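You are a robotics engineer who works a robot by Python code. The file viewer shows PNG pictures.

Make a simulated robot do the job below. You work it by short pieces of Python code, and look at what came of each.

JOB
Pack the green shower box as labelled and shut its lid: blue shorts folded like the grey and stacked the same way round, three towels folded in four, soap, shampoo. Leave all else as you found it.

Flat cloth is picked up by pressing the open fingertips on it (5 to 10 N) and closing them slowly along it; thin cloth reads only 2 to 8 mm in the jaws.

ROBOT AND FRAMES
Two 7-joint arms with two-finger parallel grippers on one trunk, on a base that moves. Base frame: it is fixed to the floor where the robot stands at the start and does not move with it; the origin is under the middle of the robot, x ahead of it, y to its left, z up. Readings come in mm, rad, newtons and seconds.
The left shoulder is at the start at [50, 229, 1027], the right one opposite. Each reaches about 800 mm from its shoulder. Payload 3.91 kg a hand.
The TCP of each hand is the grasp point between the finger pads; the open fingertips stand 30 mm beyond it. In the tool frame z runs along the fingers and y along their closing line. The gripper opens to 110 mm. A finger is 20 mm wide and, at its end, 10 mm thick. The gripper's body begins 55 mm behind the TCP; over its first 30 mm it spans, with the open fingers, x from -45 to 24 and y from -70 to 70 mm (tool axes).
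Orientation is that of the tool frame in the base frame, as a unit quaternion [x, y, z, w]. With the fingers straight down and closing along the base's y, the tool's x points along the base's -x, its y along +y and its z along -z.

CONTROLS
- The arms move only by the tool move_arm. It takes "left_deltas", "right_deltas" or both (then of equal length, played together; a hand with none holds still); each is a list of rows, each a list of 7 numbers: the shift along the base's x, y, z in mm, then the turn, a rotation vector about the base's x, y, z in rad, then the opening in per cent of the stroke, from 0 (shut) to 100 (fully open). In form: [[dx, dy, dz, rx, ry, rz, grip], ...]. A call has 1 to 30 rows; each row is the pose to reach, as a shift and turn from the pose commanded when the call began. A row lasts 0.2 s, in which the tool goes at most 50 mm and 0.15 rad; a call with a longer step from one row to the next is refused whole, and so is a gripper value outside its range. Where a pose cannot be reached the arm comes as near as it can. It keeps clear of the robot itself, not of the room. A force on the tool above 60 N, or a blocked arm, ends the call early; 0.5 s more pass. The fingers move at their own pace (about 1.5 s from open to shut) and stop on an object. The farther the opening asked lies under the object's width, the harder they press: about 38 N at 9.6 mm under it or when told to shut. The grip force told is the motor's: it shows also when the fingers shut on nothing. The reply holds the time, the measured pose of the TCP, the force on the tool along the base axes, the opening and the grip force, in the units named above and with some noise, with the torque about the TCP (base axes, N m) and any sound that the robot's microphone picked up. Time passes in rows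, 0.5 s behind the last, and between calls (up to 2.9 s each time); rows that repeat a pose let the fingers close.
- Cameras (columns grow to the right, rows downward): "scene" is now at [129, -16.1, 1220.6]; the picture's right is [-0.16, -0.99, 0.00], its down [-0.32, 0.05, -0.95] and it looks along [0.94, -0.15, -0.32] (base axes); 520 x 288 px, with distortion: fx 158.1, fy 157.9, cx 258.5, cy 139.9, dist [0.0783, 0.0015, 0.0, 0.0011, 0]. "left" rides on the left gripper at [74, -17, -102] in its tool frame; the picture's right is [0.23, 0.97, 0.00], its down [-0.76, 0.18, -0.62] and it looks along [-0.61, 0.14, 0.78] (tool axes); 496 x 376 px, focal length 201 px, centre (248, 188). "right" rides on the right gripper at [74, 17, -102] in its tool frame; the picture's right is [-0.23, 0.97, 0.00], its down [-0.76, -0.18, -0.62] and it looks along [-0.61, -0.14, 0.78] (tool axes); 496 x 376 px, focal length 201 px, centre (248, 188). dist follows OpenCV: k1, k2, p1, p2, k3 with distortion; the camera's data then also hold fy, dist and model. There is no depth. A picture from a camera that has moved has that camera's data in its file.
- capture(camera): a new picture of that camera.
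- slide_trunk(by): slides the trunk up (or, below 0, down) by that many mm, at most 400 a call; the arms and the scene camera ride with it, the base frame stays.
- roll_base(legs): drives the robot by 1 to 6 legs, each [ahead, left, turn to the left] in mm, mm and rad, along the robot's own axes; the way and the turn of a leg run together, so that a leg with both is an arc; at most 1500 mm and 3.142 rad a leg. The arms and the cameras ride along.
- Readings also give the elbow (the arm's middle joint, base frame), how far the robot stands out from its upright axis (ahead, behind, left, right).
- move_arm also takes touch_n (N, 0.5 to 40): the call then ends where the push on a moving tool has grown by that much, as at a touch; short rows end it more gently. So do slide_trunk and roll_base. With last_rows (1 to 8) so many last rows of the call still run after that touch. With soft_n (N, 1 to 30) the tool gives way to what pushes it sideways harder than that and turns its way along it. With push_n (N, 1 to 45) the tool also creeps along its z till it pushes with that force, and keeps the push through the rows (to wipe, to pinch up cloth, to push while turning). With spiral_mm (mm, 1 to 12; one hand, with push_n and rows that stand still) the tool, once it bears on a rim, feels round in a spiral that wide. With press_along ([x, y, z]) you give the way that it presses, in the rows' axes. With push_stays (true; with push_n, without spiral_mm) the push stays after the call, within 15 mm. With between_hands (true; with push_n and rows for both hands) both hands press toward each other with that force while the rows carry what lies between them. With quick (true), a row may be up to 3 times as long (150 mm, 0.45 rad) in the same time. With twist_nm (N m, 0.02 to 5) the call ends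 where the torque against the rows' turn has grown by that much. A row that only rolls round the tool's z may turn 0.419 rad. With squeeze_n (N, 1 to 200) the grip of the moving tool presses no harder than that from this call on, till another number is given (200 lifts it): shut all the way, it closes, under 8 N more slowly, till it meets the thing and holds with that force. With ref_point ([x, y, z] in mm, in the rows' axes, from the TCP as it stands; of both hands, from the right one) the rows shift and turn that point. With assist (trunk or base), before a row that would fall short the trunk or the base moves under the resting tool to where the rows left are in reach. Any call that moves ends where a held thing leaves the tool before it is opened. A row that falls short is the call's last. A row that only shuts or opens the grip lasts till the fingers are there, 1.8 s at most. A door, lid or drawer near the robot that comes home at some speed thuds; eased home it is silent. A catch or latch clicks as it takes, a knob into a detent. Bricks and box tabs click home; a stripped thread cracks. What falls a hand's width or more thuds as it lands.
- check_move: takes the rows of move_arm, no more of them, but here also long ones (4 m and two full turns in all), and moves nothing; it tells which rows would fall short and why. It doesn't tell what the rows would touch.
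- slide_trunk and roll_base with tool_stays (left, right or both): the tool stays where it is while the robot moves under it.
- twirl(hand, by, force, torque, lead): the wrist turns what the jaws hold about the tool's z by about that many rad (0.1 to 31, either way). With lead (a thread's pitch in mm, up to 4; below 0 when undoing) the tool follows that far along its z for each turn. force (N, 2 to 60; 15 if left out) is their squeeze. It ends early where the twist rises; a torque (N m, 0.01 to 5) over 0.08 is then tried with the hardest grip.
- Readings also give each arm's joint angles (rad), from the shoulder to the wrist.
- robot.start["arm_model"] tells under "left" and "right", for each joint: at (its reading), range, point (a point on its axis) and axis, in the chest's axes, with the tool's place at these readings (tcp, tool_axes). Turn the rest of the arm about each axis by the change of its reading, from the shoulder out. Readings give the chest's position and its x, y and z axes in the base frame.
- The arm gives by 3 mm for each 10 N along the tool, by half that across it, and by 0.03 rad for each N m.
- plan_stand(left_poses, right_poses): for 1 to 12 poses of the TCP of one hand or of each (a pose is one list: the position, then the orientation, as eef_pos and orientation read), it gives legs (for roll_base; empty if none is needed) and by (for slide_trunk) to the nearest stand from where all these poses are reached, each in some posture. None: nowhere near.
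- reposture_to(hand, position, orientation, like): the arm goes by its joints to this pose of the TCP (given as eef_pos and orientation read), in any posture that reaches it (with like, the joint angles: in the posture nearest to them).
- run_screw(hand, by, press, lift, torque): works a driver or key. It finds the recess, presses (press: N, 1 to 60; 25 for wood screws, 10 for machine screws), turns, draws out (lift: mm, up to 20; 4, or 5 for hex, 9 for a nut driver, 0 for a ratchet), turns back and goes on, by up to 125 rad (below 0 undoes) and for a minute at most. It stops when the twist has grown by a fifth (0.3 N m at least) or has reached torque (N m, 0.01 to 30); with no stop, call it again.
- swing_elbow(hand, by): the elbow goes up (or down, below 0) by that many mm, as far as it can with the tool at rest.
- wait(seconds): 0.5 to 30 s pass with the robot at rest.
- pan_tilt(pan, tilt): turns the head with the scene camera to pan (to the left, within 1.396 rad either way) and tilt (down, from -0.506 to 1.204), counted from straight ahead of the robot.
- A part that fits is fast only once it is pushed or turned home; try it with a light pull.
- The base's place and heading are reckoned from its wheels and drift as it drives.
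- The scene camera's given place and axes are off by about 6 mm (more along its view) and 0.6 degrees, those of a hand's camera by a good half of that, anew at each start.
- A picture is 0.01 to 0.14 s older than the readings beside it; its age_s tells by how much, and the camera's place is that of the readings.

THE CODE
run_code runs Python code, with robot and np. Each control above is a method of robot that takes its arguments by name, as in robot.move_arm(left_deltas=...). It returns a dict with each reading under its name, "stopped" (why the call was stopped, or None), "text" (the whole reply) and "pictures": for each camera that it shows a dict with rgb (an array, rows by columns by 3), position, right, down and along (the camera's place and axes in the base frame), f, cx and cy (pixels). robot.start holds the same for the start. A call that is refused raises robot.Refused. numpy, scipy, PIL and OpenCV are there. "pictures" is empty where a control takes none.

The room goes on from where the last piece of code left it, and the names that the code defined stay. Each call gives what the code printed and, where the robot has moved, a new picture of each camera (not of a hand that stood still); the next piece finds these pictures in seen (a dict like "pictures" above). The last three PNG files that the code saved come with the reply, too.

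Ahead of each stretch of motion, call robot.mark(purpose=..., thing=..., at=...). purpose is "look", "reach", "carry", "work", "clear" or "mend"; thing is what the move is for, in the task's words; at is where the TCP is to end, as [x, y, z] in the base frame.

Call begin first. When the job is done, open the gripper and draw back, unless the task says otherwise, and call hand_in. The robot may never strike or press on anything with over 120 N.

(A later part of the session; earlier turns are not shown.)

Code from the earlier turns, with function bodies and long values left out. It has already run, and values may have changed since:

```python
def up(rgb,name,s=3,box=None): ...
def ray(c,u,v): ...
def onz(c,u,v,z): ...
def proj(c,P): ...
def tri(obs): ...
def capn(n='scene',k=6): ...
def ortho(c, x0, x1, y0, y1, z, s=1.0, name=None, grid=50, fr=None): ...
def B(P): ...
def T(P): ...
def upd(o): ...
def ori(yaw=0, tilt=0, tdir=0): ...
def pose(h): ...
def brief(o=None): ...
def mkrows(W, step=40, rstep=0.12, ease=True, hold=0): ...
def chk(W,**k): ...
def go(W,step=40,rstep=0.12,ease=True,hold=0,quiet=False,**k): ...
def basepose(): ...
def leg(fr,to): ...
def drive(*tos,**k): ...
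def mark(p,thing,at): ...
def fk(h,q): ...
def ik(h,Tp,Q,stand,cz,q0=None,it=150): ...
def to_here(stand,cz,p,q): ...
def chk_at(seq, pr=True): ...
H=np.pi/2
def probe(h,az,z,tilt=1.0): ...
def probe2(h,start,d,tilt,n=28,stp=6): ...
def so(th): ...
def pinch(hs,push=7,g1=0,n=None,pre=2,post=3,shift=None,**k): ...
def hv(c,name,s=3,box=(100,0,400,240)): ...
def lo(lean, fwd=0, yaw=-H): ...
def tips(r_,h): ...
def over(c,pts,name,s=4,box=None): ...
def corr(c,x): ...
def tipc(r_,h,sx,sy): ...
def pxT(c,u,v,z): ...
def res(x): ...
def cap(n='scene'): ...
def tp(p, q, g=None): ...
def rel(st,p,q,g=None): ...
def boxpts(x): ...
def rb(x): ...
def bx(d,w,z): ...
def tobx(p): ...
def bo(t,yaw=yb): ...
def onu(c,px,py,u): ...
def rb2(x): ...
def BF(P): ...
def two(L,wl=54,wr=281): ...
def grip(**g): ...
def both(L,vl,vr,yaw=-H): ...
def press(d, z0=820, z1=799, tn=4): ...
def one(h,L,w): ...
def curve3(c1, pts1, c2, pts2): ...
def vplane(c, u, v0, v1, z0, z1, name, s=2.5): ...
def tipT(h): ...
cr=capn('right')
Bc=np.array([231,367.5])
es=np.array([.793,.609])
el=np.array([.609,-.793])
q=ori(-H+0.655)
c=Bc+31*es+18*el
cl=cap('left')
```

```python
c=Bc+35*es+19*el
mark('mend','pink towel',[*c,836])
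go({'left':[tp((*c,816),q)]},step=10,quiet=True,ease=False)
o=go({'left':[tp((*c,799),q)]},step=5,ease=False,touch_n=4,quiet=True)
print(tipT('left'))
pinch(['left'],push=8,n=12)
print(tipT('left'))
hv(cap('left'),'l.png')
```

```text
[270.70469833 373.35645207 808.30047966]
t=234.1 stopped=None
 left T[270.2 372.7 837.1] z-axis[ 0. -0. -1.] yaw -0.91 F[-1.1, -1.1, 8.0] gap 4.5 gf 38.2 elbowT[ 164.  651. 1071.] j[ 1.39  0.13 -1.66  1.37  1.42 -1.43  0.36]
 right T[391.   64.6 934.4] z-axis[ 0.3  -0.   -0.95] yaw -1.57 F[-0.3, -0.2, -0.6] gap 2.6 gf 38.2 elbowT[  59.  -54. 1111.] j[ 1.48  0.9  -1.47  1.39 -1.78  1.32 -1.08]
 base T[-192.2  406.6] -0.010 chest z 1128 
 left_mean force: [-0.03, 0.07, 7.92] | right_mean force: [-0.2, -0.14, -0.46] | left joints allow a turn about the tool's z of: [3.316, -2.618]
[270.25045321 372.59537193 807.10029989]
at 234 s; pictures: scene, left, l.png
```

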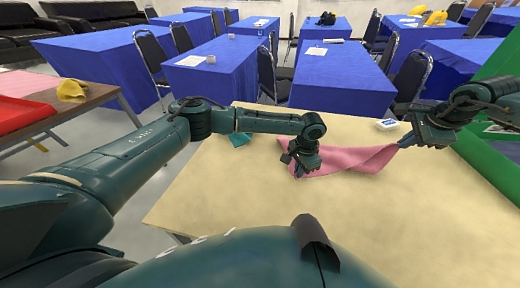

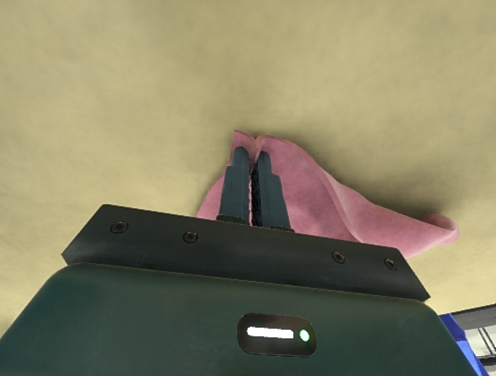

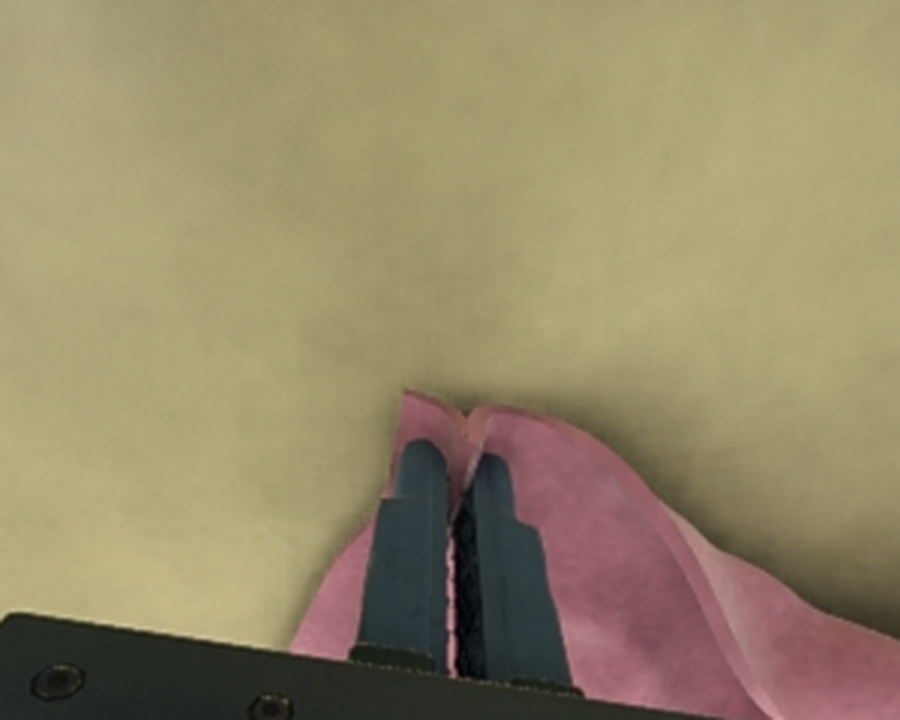

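```python
W={'left':[tp((272,378,860),ori(-H+0.55,0.05,0)),tp((290,405,980),ori(-H+0.1,0.3,0)),tp((280,420,1110),ori(-H,0.45,0))],
   'right':[tp((392,65,920),ori(-H,0.3,0)),tp((335,65,1000),ori(-H,0.35,0)),tp((280,70,1110),ori(-H,0.45,0))]}
chk(W)
mark('work','pink towel',[267,420,1137])
go(W,step=30)
o=upd(robot.wait(seconds=1.5));brief(o)
cs=capn('scene');up(cs['rgb'],'s.png',2.5)
vplane(cs,280,-30,520,780,1160,'v.png',2)
```

```text
10 rows: every row is in reach
t=237.0 stopped=None
 left T[ 266.4  420.9 1134.4] z-axis[ 0.44  0.01 -0.9 ] yaw -1.58 F[-0.2, 0.1, -0.8] gap 4.2 gf 38.2 elbowT[ 140.  710. 1238.] j[ 1.94  0.32 -1.42  1.73  1.5  -1.72 -0.17]
 right T[ 266.4   69.9 1137. ] z-axis[ 0.43 -0.   -0.9 ] yaw -1.57 F[-0.1, -0.1, -0.6] gap 2.6 gf 37.9 elbowT[ -17. -101. 1166.] j[ 1.8   1.17 -1.25  1.88 -1.61  1.71 -0.89]
 base T[-192.2  406.6] -0.010 chest z 1127 
 left joints allow a turn about the tool's z of: [2.793, -3.142] | right joints allow a turn about the tool's z of: [3.84, -2.094]
t=238.5 stopped=None
 left T[ 266.8  421.2 1133.9] z-axis[ 0.44  0.   -0.9 ] yaw -1.57 F[-0.1, 0.0, -0.8] gap 4.2 gf 37.9 elbowT[ 140.  710. 1238.] j[ 1.94  0.32 -1.42  1.72  1.5  -1.72 -0.17]
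 right T[ 266.9   70.  1136.5] z-axis[ 0.43 -0.   -0.9 ] yaw -1.57 F[-0.1, 0.0, -0.8] gap 2.6 gf 38.5 elbowT[ -17. -101. 1165.] j[ 1.8   1.17 -1.25  1.88 -1.61  1.71 -0.89]
 base T[-192.2  406.6] -0.010 chest z 1127 
 left_mean force: [-0.08, 0.05, -0.75] | right_mean force: [-0.05, -0.06, -0.7]
at 239 s; pictures: scene, right, left, s.png, v.png
```

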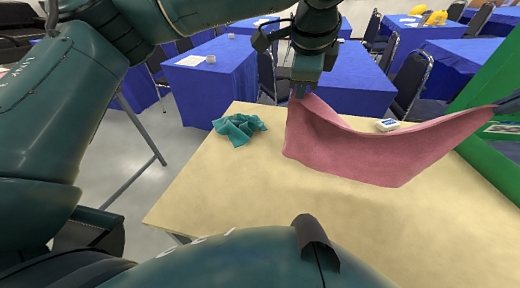

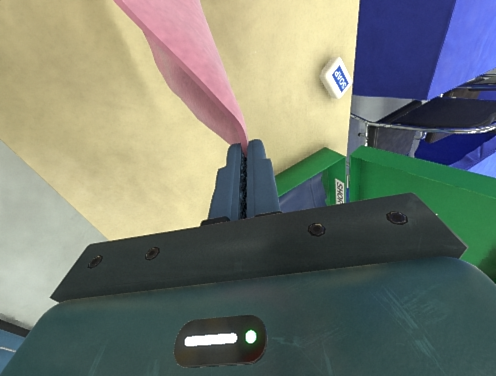

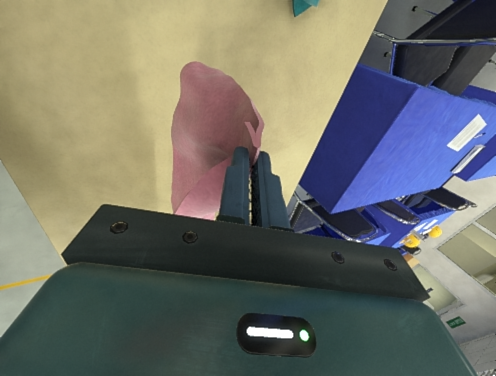

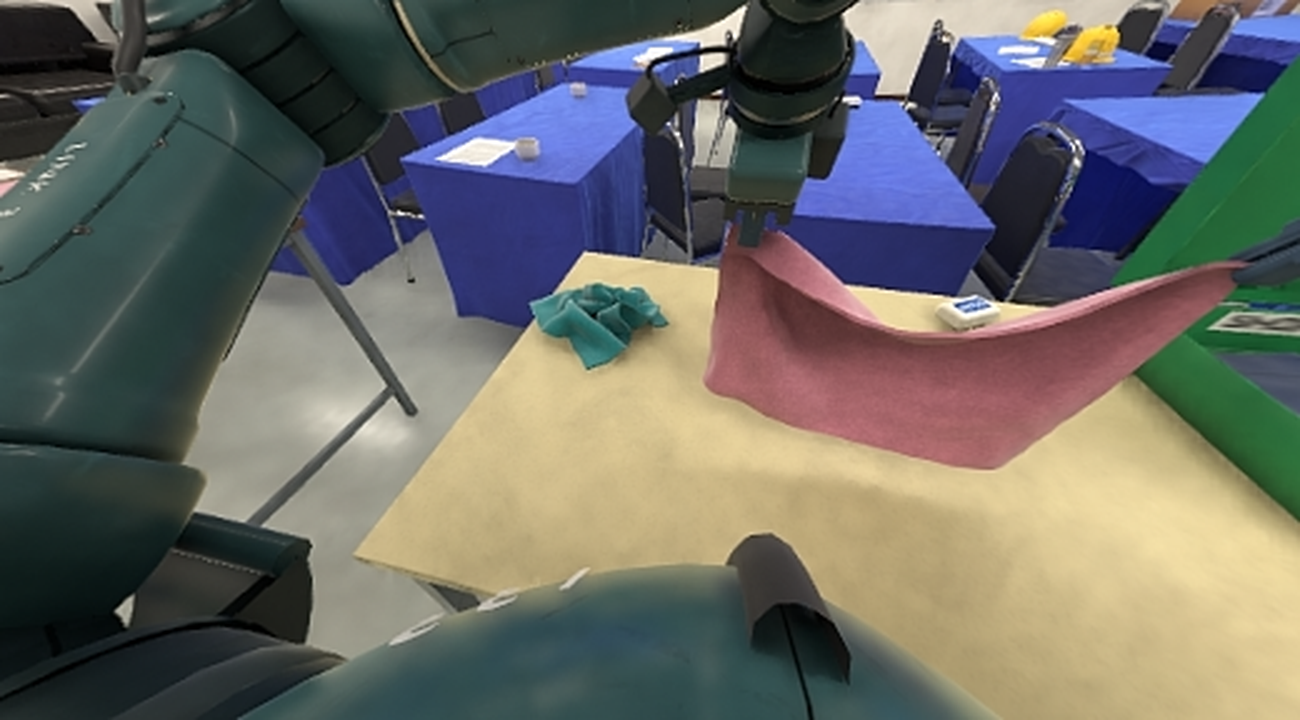

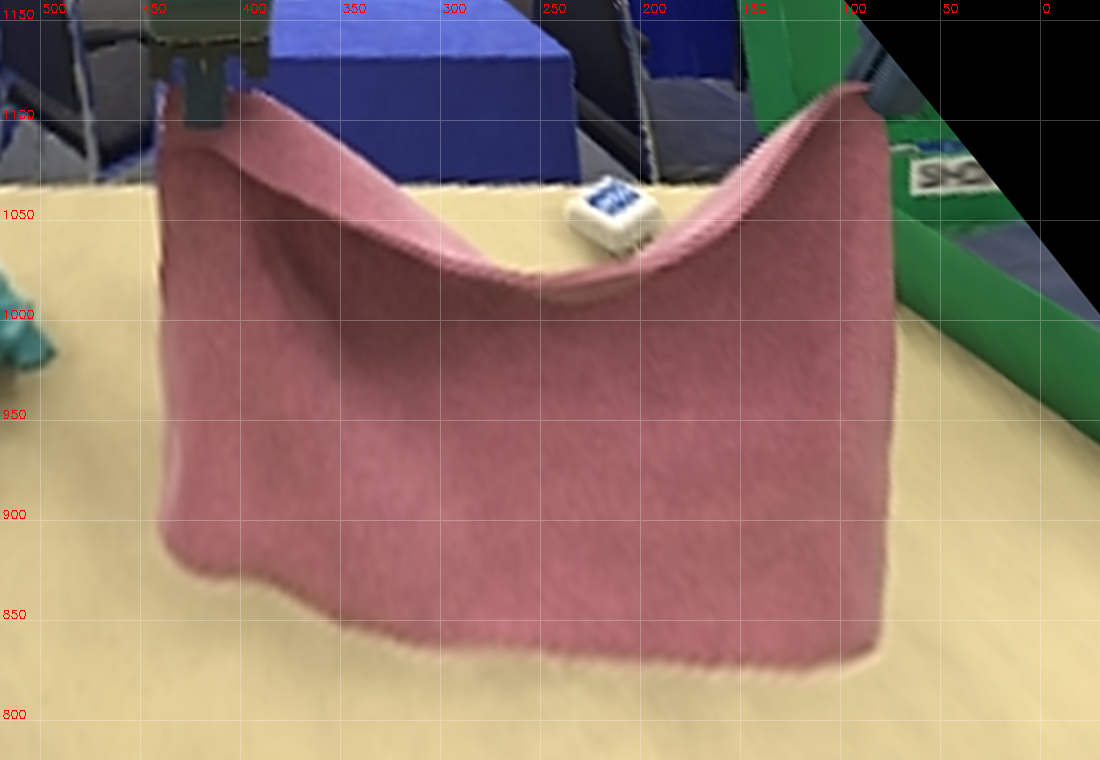

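```python
mark('work','pink towel',[267,432,1137])
go(both([(280,1110,0.45)],432,58),step=5,ease=False,touch_n=2.5)
cs=capn('scene')
vplane(cs,280,-30,520,780,1160,'v.png',2)
hv(capn('left'),'l.png');hv(capn('right'),'r.png',3,(60,0,360,240))
```

```text
t=239.6 stopped=None
 left T[ 267.8  431.9 1136.5] z-axis[ 0.44  0.   -0.9 ] yaw -1.57 F[-0.2, 0.0, -0.6] gap 4.2 gf 37.8 elbowT[ 139.  720. 1237.] j[ 1.94  0.35 -1.41  1.74  1.51 -1.72 -0.18]
 right T[ 267.4   58.2 1137.1] z-axis[ 0.43 -0.   -0.9 ] yaw -1.57 F[0.0, 0.0, -0.6] gap 2.6 gf 37.8 elbowT[ -23. -104. 1164.] j[ 1.8   1.19 -1.24  1.86 -1.61  1.71 -0.93]
 base T[-192.2  406.6] -0.010 chest z 1127 
 left joints allow a turn about the tool's z of: [2.793, -3.142] | right joints allow a turn about the tool's z of: [3.84, -2.094]
at 240 s; pictures: scene, right, left, v.png, l.png, r.png
```

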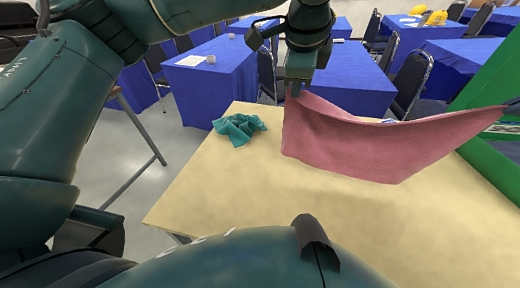

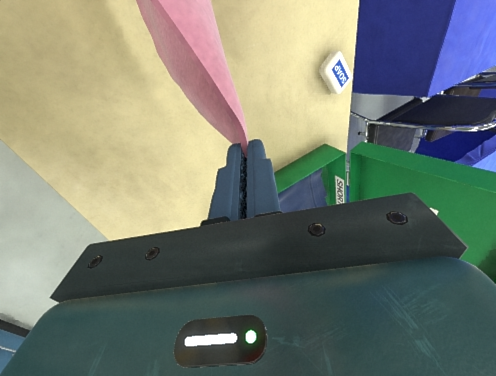

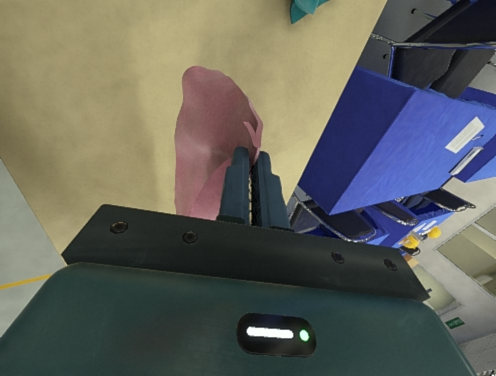

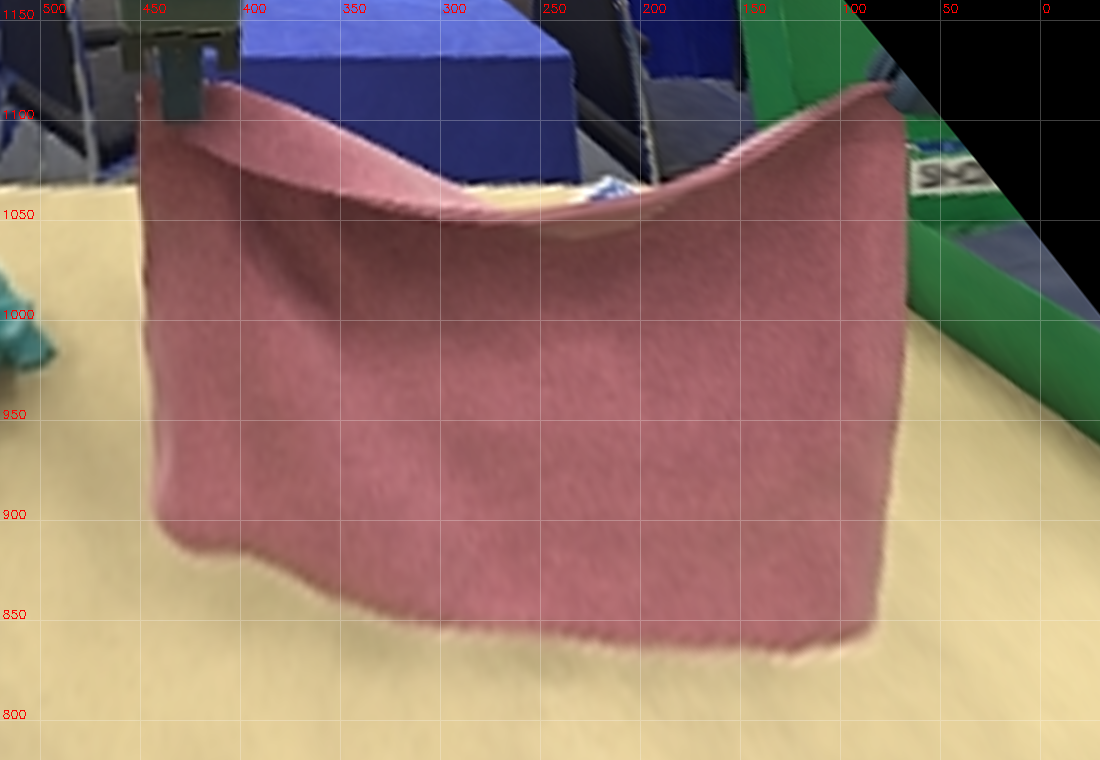

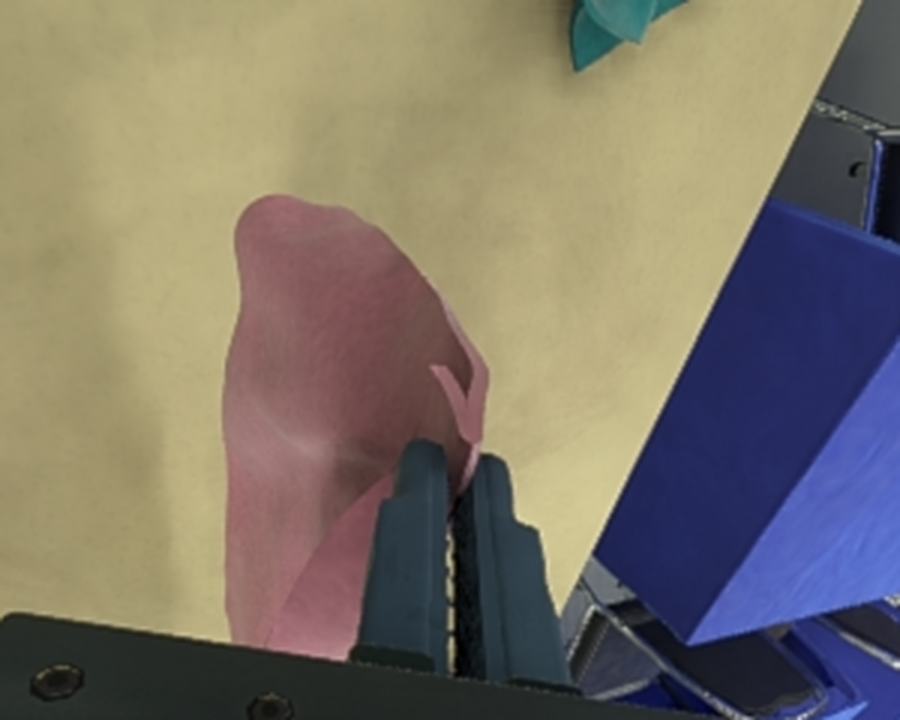

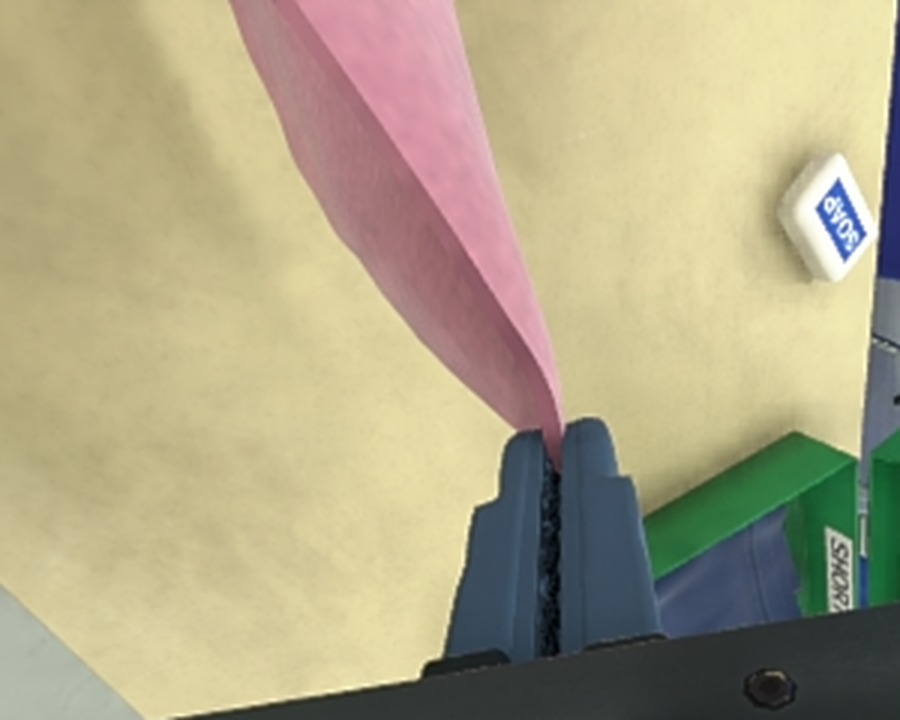

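```python
cs=capn('scene',12)
up(cs['rgb'],'s.png',8,(265,110,385,200))
up(capn('left',8)['rgb'],'l.png',8,(165,50,285,140))
up(capn('right',8)['rgb'],'r.png',2)
```

```text
at 242 s; pictures: s.png, l.png, r.png
```

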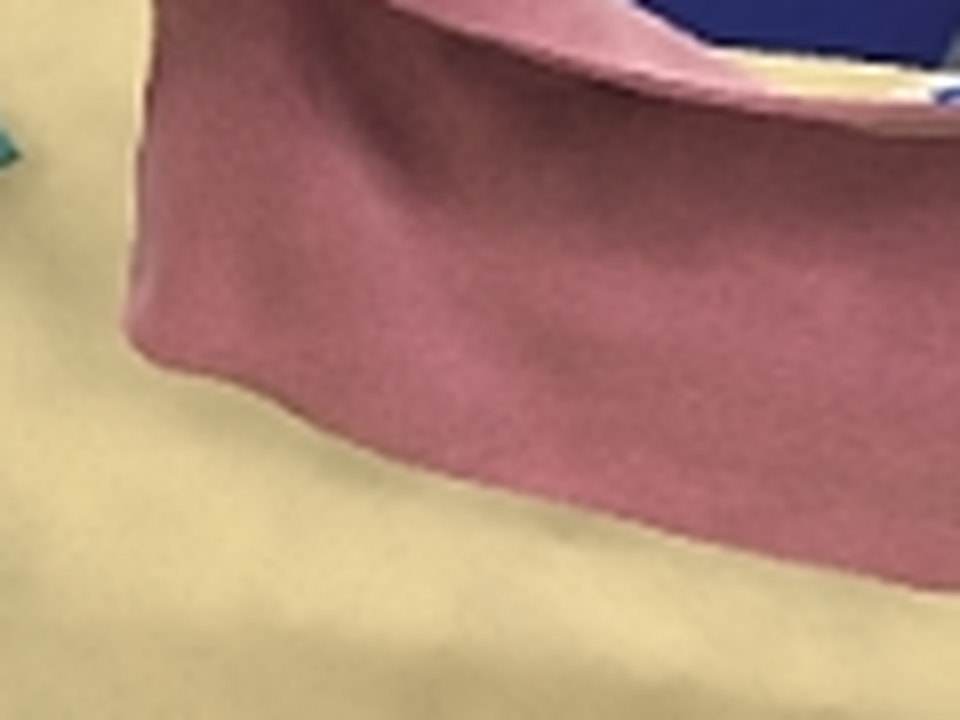

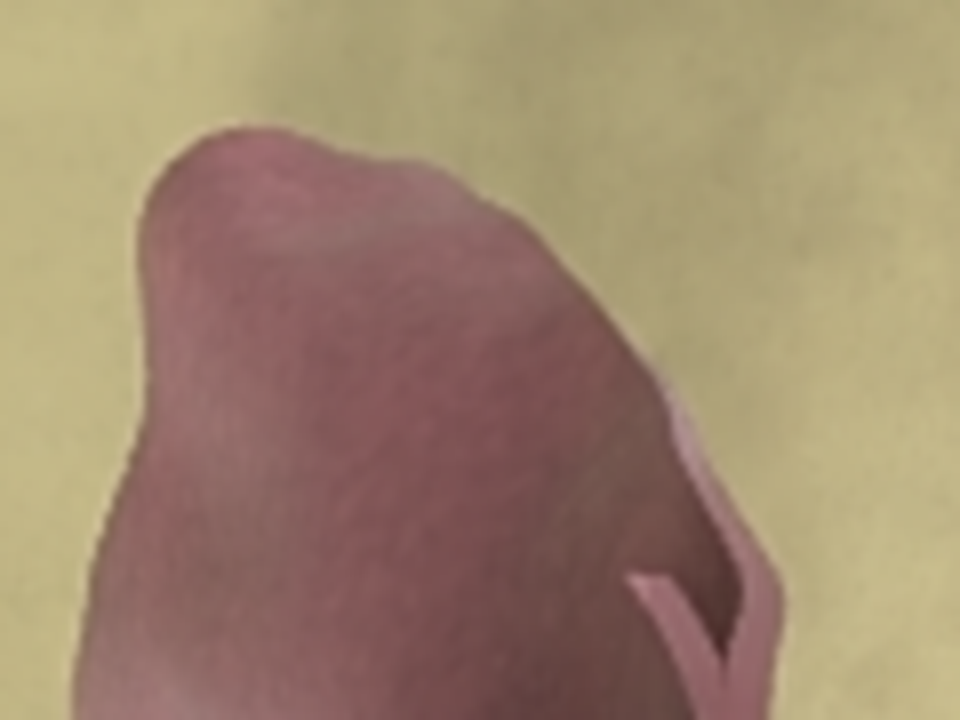

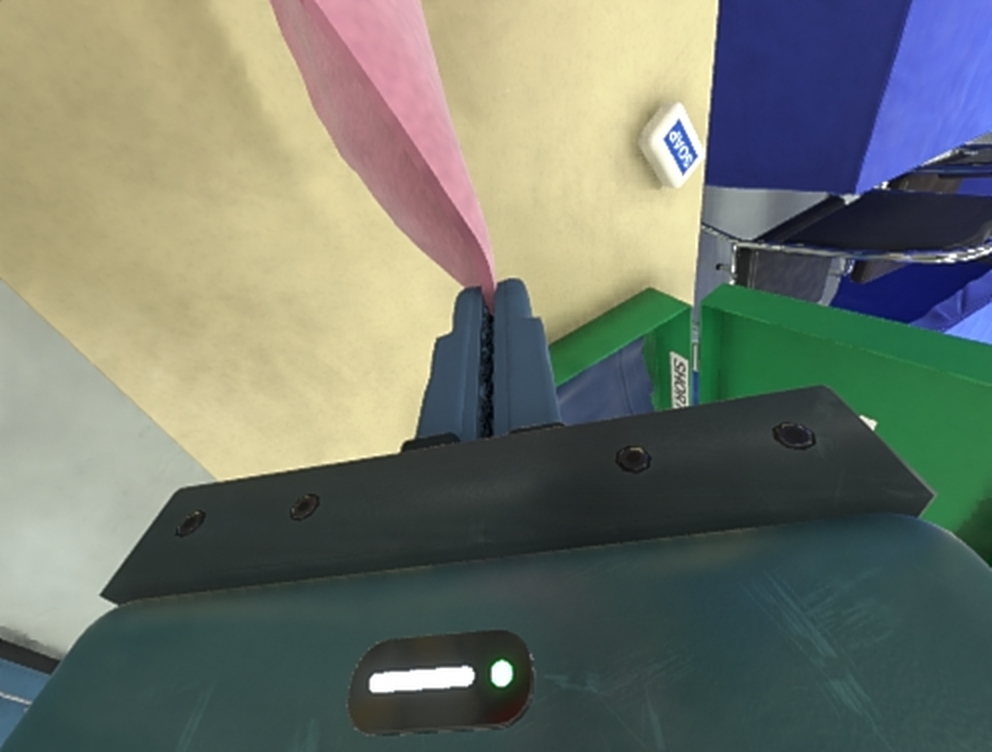

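```python
L=[(400,1115,0.6),(468,1100,0.65),(465,1062,0.65),(430,1040,0.6),(330,935,0.55),(240,847,0.5),(205,824,0.45),(185,817,0.45)]
W=both(L,432,56)
chk(W)
mark('work','pink towel',[172,432,844])
go(W,step=25)
cs=capn('scene');up(cs['rgb'],'s.png',2.5)
ortho(cs,100,560,0,560,806,1.8,'so.png',50,B)
up(capn('left')['rgb'],'l.png',2)
```

```text
16 rows: every row is in reach
t=247.0 stopped=None
 left T[171.1 432.2 844.4] z-axis[ 0.44 -0.   -0.9 ] yaw -1.57 F[0.4, -0.1, 0.7] gap 4.2 gf 37.8 elbowT[ 155.  720. 1078.] j[ 1.42  0.35 -1.84  2.15  0.84 -1.52  0.35]
 right T[172.   56.2 844.2] z-axis[ 0.44 -0.   -0.9 ] yaw -1.57 F[-0.1, -0.1, -0.5] gap 2.6 gf 38.2 elbowT[-124. -132. 1115.] j[ 1.14  1.54 -1.59  2.29 -2.27  0.96 -0.6 ]
 base T[-192.1  406.6] -0.010 chest z 1128 
 left joints allow a turn about the tool's z of: [4.014, -3.84] | right joints allow a turn about the tool's z of: [3.491, -2.269]
at 247 s; pictures: scene, right, left, s.png, so.png, l.png
```

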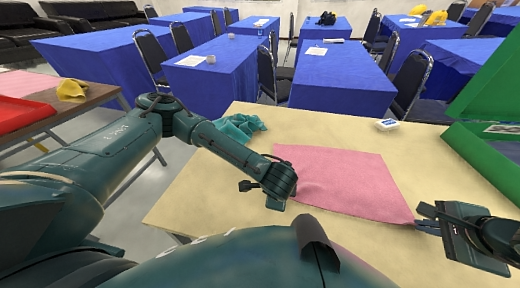

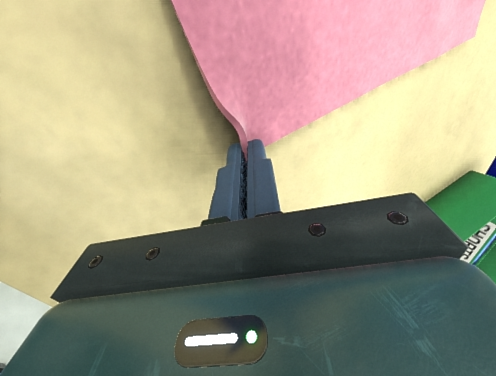

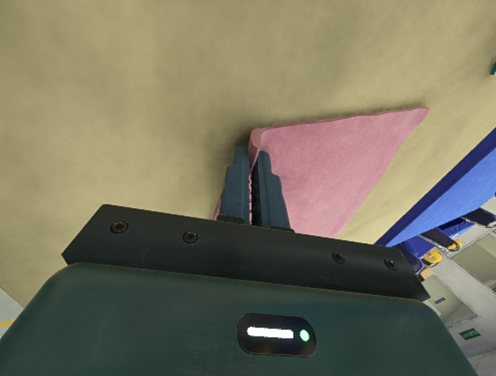

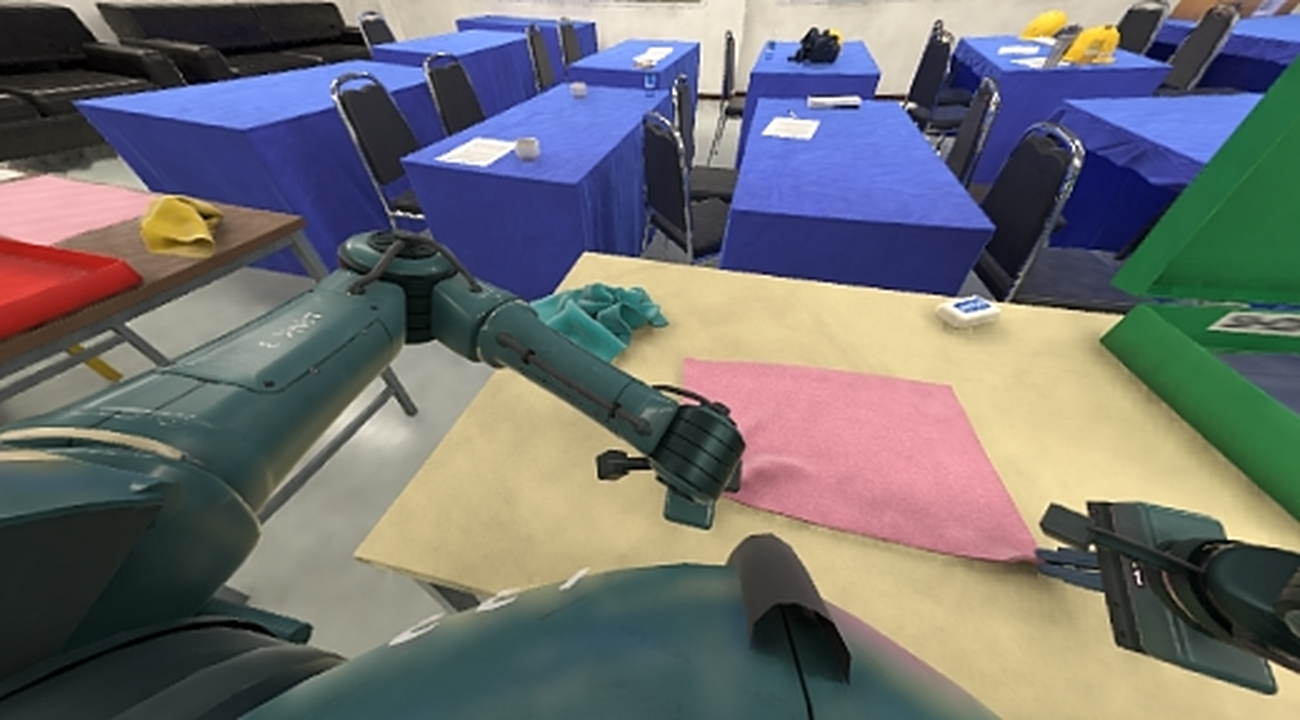

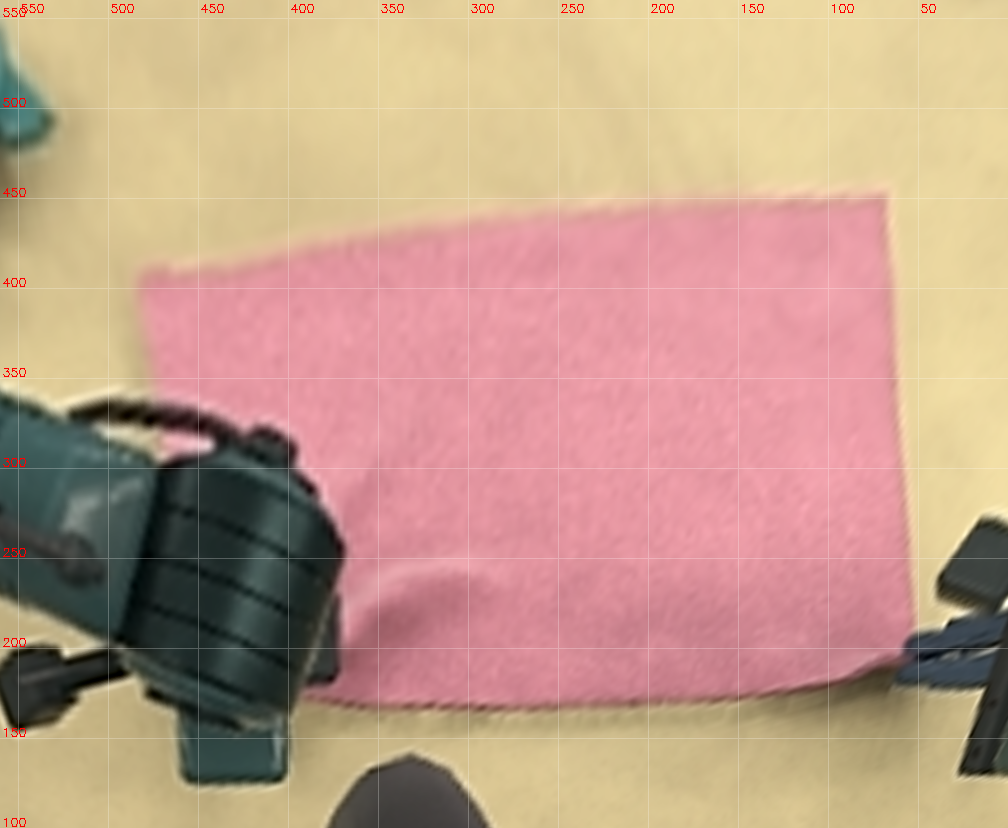

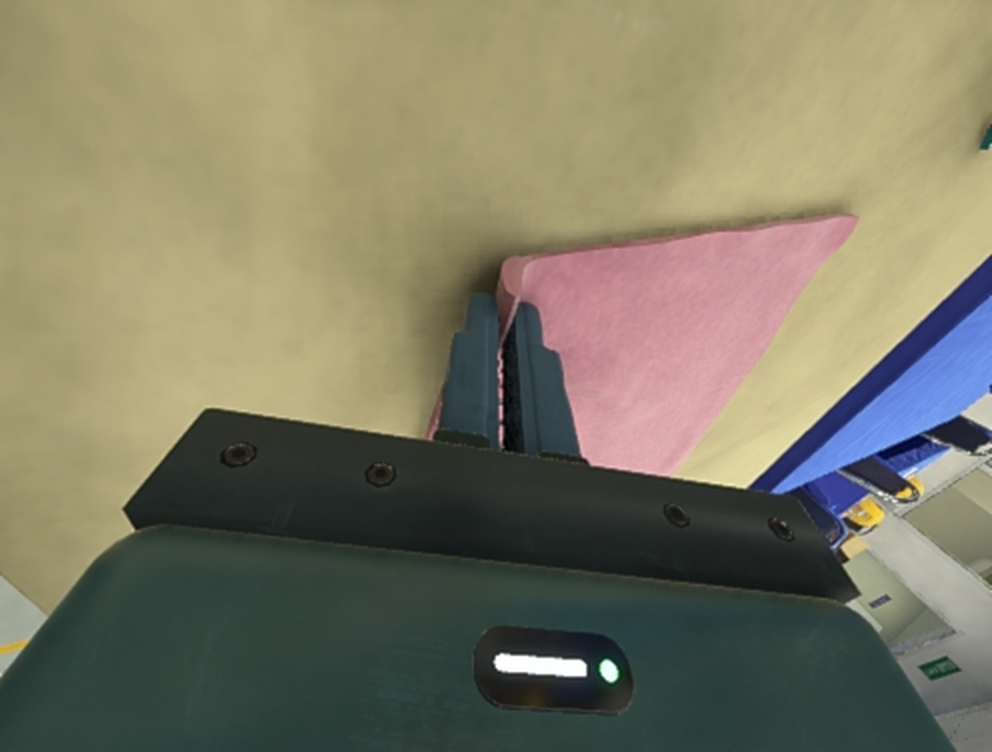

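```python
cl=capn('left',8);up(cl['rgb'],'l.png',8,(200,100,320,200))
cr=capn('right',8);up(cr['rgb'],'r.png',6,(170,80,330,200))
ortho(cl,120,470,300,520,806,2.5,'lo.png',50,B)
```

```text
at 247 s; pictures: l.png, r.png, lo.png
```

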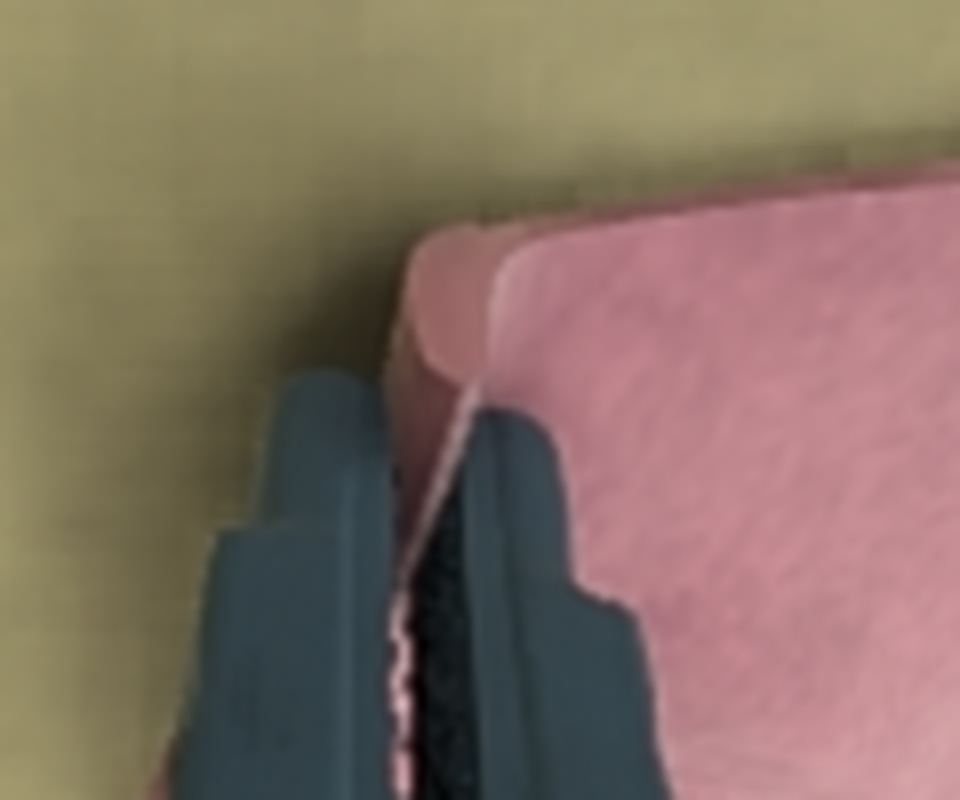

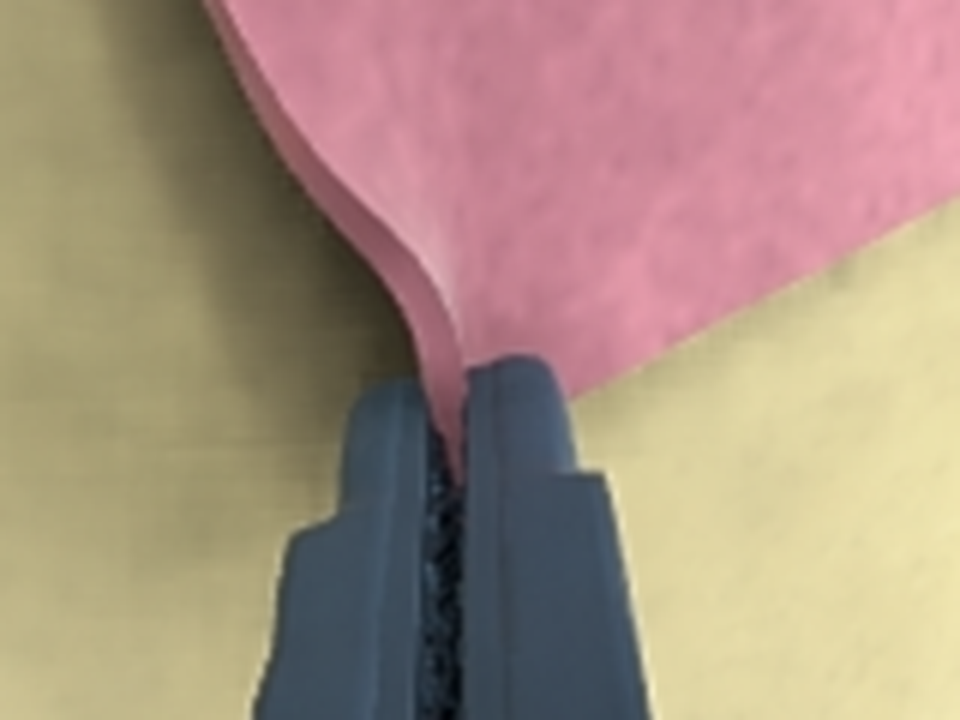

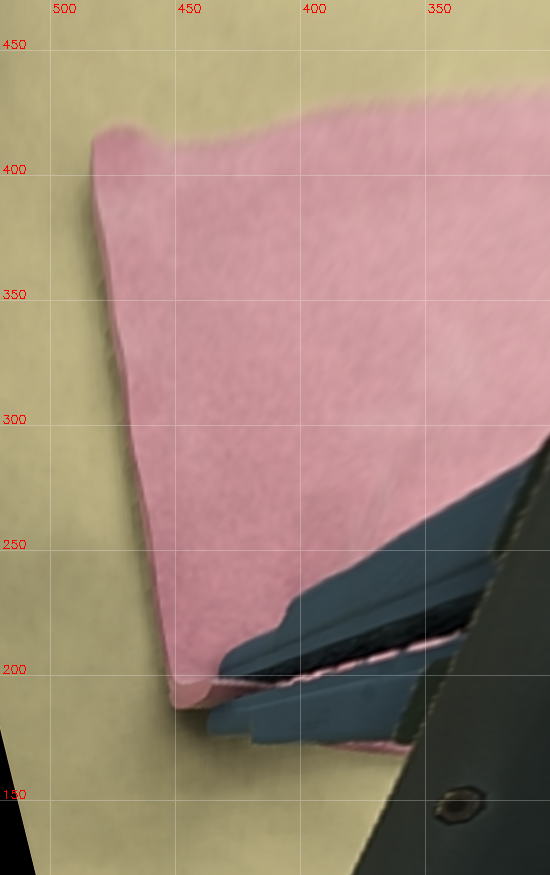

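```python
W={'left':[tp((188,433,838),ori(-H,0.15,0)),tp((184,434,830),ori(-H,-0.25,0)),tp((186,434,814),ori(-H,-0.2,0))],
   'right':[tp((185,55,816),ori(-H,0.5,0)),tp((184,54,814),ori(-H,0.55,0)),tp((183,54,813),ori(-H,0.6,0))]}
chk(W)
mark('work','pink towel',[192,434,843])
go(W,step=12,quiet=True)
cl=capn('left',4);up(cl['rgb'],'l.png',6,(170,80,330,200))
```

```text
8 rows: every row is in reach
at 249 s; pictures: scene, right, left, l.png
```

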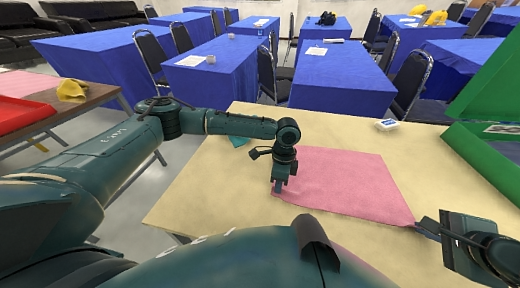

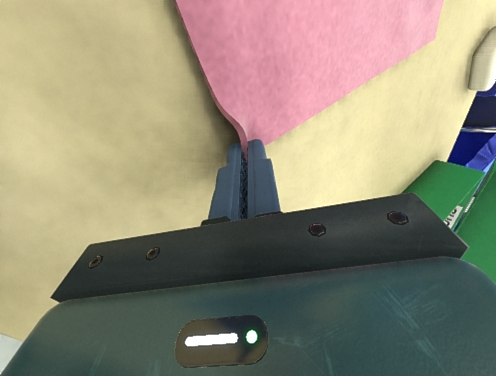

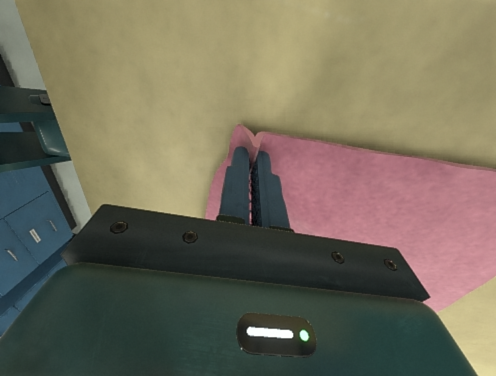

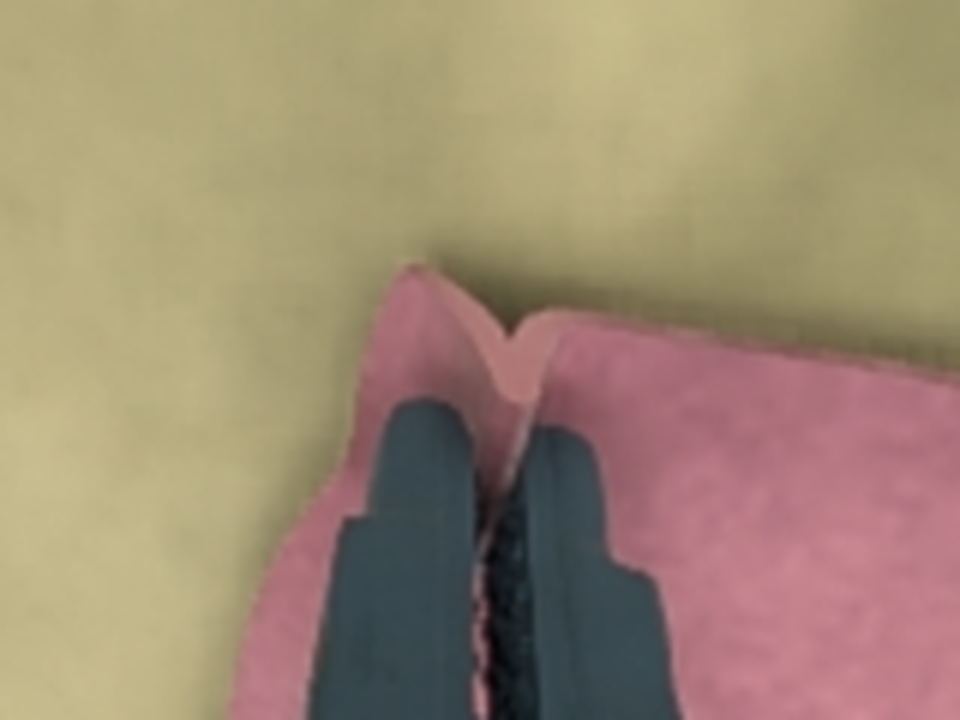

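```python
mark('clear','pink towel',[285,445,930])
grip(left=25,right=25)
W={'left':[tp((184,434,850),ori(-H,-0.1,0),38),tp((280,447,900),ori(-H),50)],
   'right':[tp((165,50,850),ori(-H,0.5,0),38),tp((305,78,900),ori(-H),50)]}
chk(W)
mark('reach','pink towel',[285,445,930])
go(W,step=30)
cs=capn('scene');cl=capn('left');cr=capn('right')
ortho(cs,100,500,0,540,806,1.8,'so.png',50,B)
ortho(cl,100,500,280,540,806,2.2,'lo.png',50,B)
ortho(cr,100,500,-20,240,806,2.2,'ro.png',50,B)
```

```text
8 rows: every row is in reach
t=252.5 stopped=None
 left T[280.4 446.6 930.9] z-axis[-0.  0. -1.] yaw -1.57 F[-0.2, -0.1, 0.3] gap 55.4 gf 0.0 elbowT[ 159.  721. 1122.] j[ 1.55  0.35 -1.57  1.56  1.55 -1.57 -0.35]
 right T[299.9  78.9 925.3] z-axis[-0.02 -0.   -1.  ] yaw -1.58 F[0.0, -0.3, -0.3] gap 55.4 gf 0.0 elbowT[  41.  -68. 1103.] j[ 1.42  0.97 -1.4   1.57 -1.65  1.63 -0.99]
 base T[-192.2  406.6] -0.010 chest z 1128 
 left joints allow a turn about the tool's z of: [2.618, -3.316] | right joints allow a turn about the tool's z of: [4.014, -1.92]
at 252 s; pictures: scene, right, left, so.png, lo.png, ro.png
```

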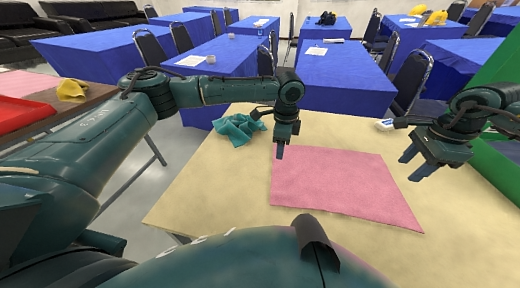

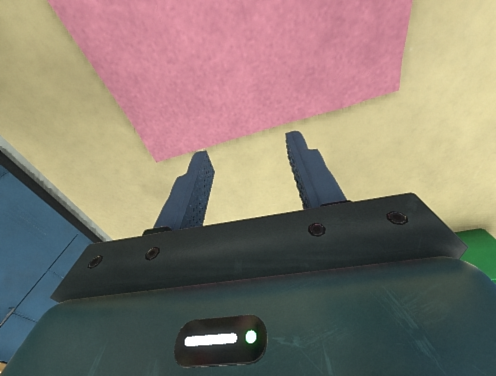

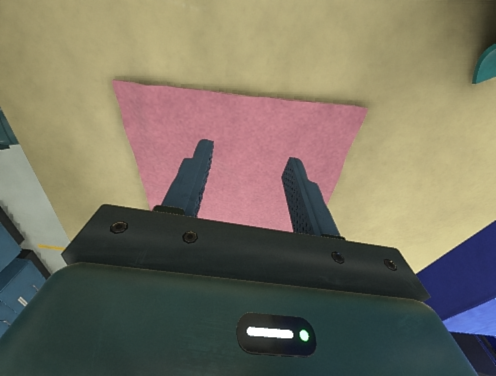

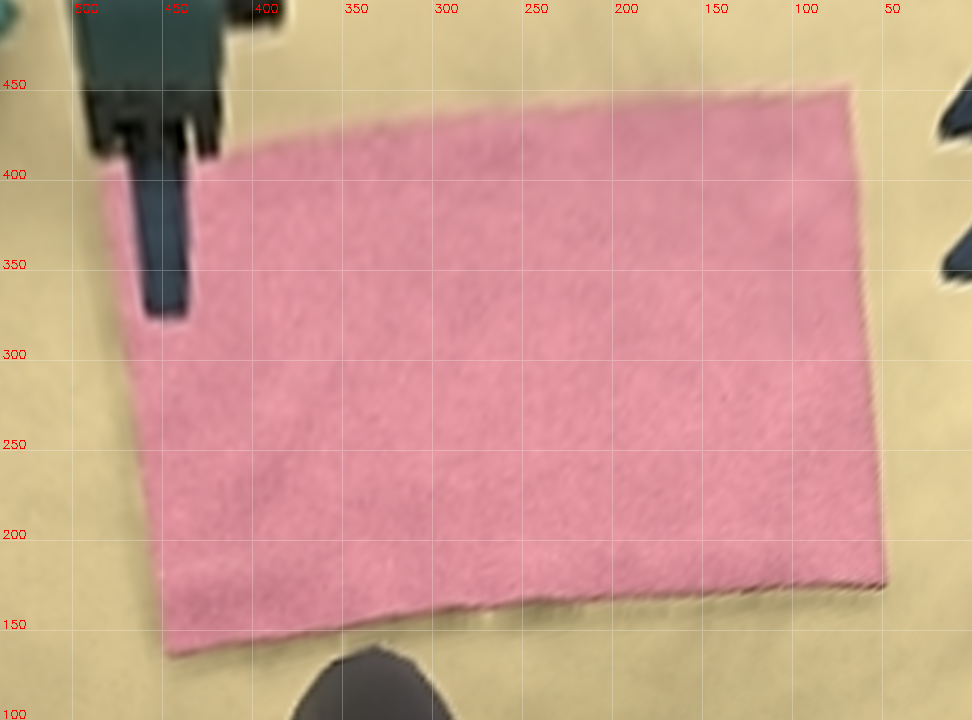

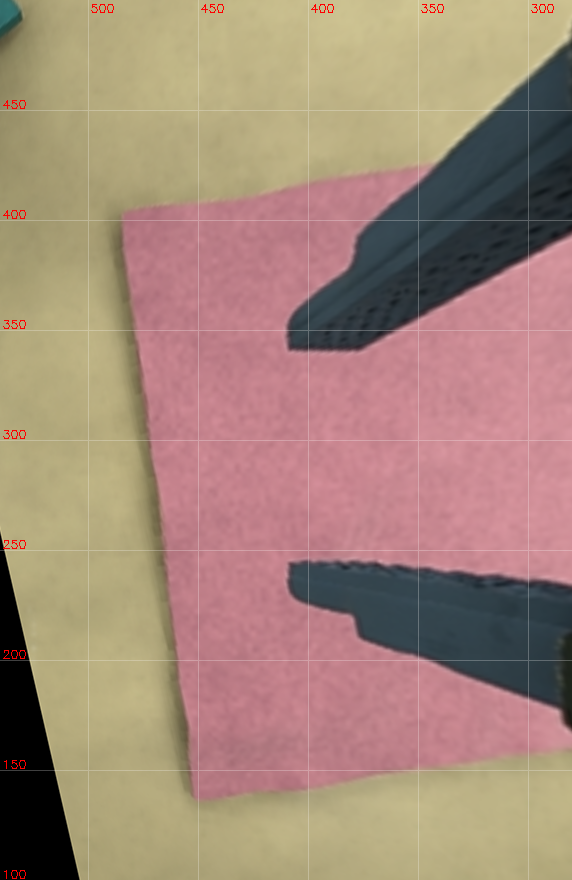

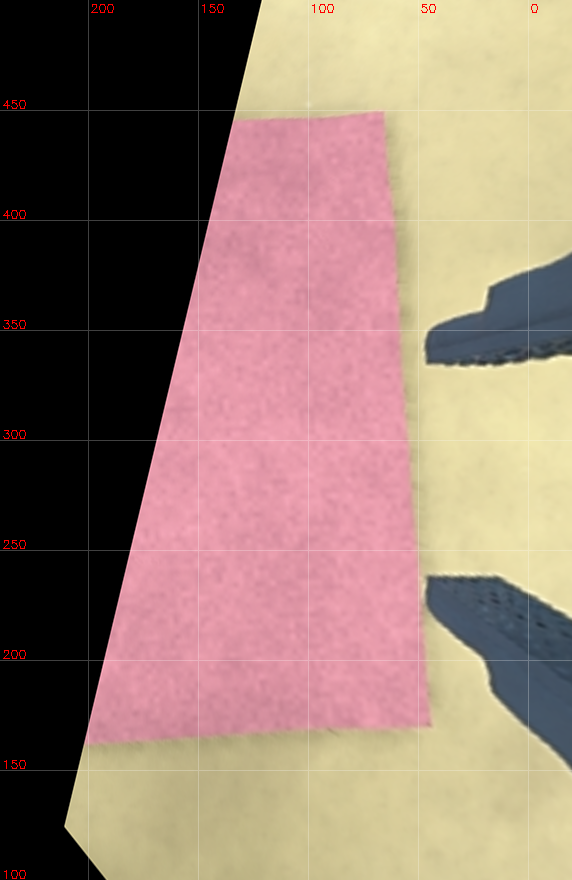

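```python
ql=ori(-H+0.119);qr=ori(-H+0.079)
mark('reach','pink towel',[273,448,837])
press({'left':(273,448,ql),'right':(307.5,75,qr)},z0=818)
print(tipT('left'),tipT('right'))
mark('work','pink towel',[273,448,837])
pinch(['left','right'],push=8,n=12)
print(tipT('left'),tipT('right'))
```

```text
[273.01030403 447.80194016 809.10006006] [308.1389823   74.52514762 810.20029996]
t=265.7 stopped=None
 left T[272.3 447.5 837.4] z-axis[ 0. -0. -1.] yaw -1.45 F[-0.5, 0.7, 7.7] gap 4.2 gf 37.7 elbowT[ 154.  720. 1075.] j[ 1.4   0.35 -1.66  1.54  1.41 -1.42 -0.22]
 right T[307.9  74.9 838.8] z-axis[ 0.01 -0.   -1.  ] yaw -1.49 F[-0.6, -0.9, 8.2] gap 5.4 gf 8.5 elbowT[  43.  -61. 1071.] j[ 1.27  0.93 -1.45  1.48 -1.74  1.43 -1.11]
 base T[-192.2  406.6] -0.010 chest z 1128 
 left_mean force: [-0.32, 0.37, 7.64] | right_mean force: [-0.41, -0.5, 7.84] | left joints allow a turn about the tool's z of: [2.793, -3.316] | right joints allow a turn about the tool's z of: [4.189, -1.92]
[272.35127935 447.39949723 807.40029994] [308.15644519  74.93007528 808.80077988]
at 266 s; pictures: scene, right, left
```

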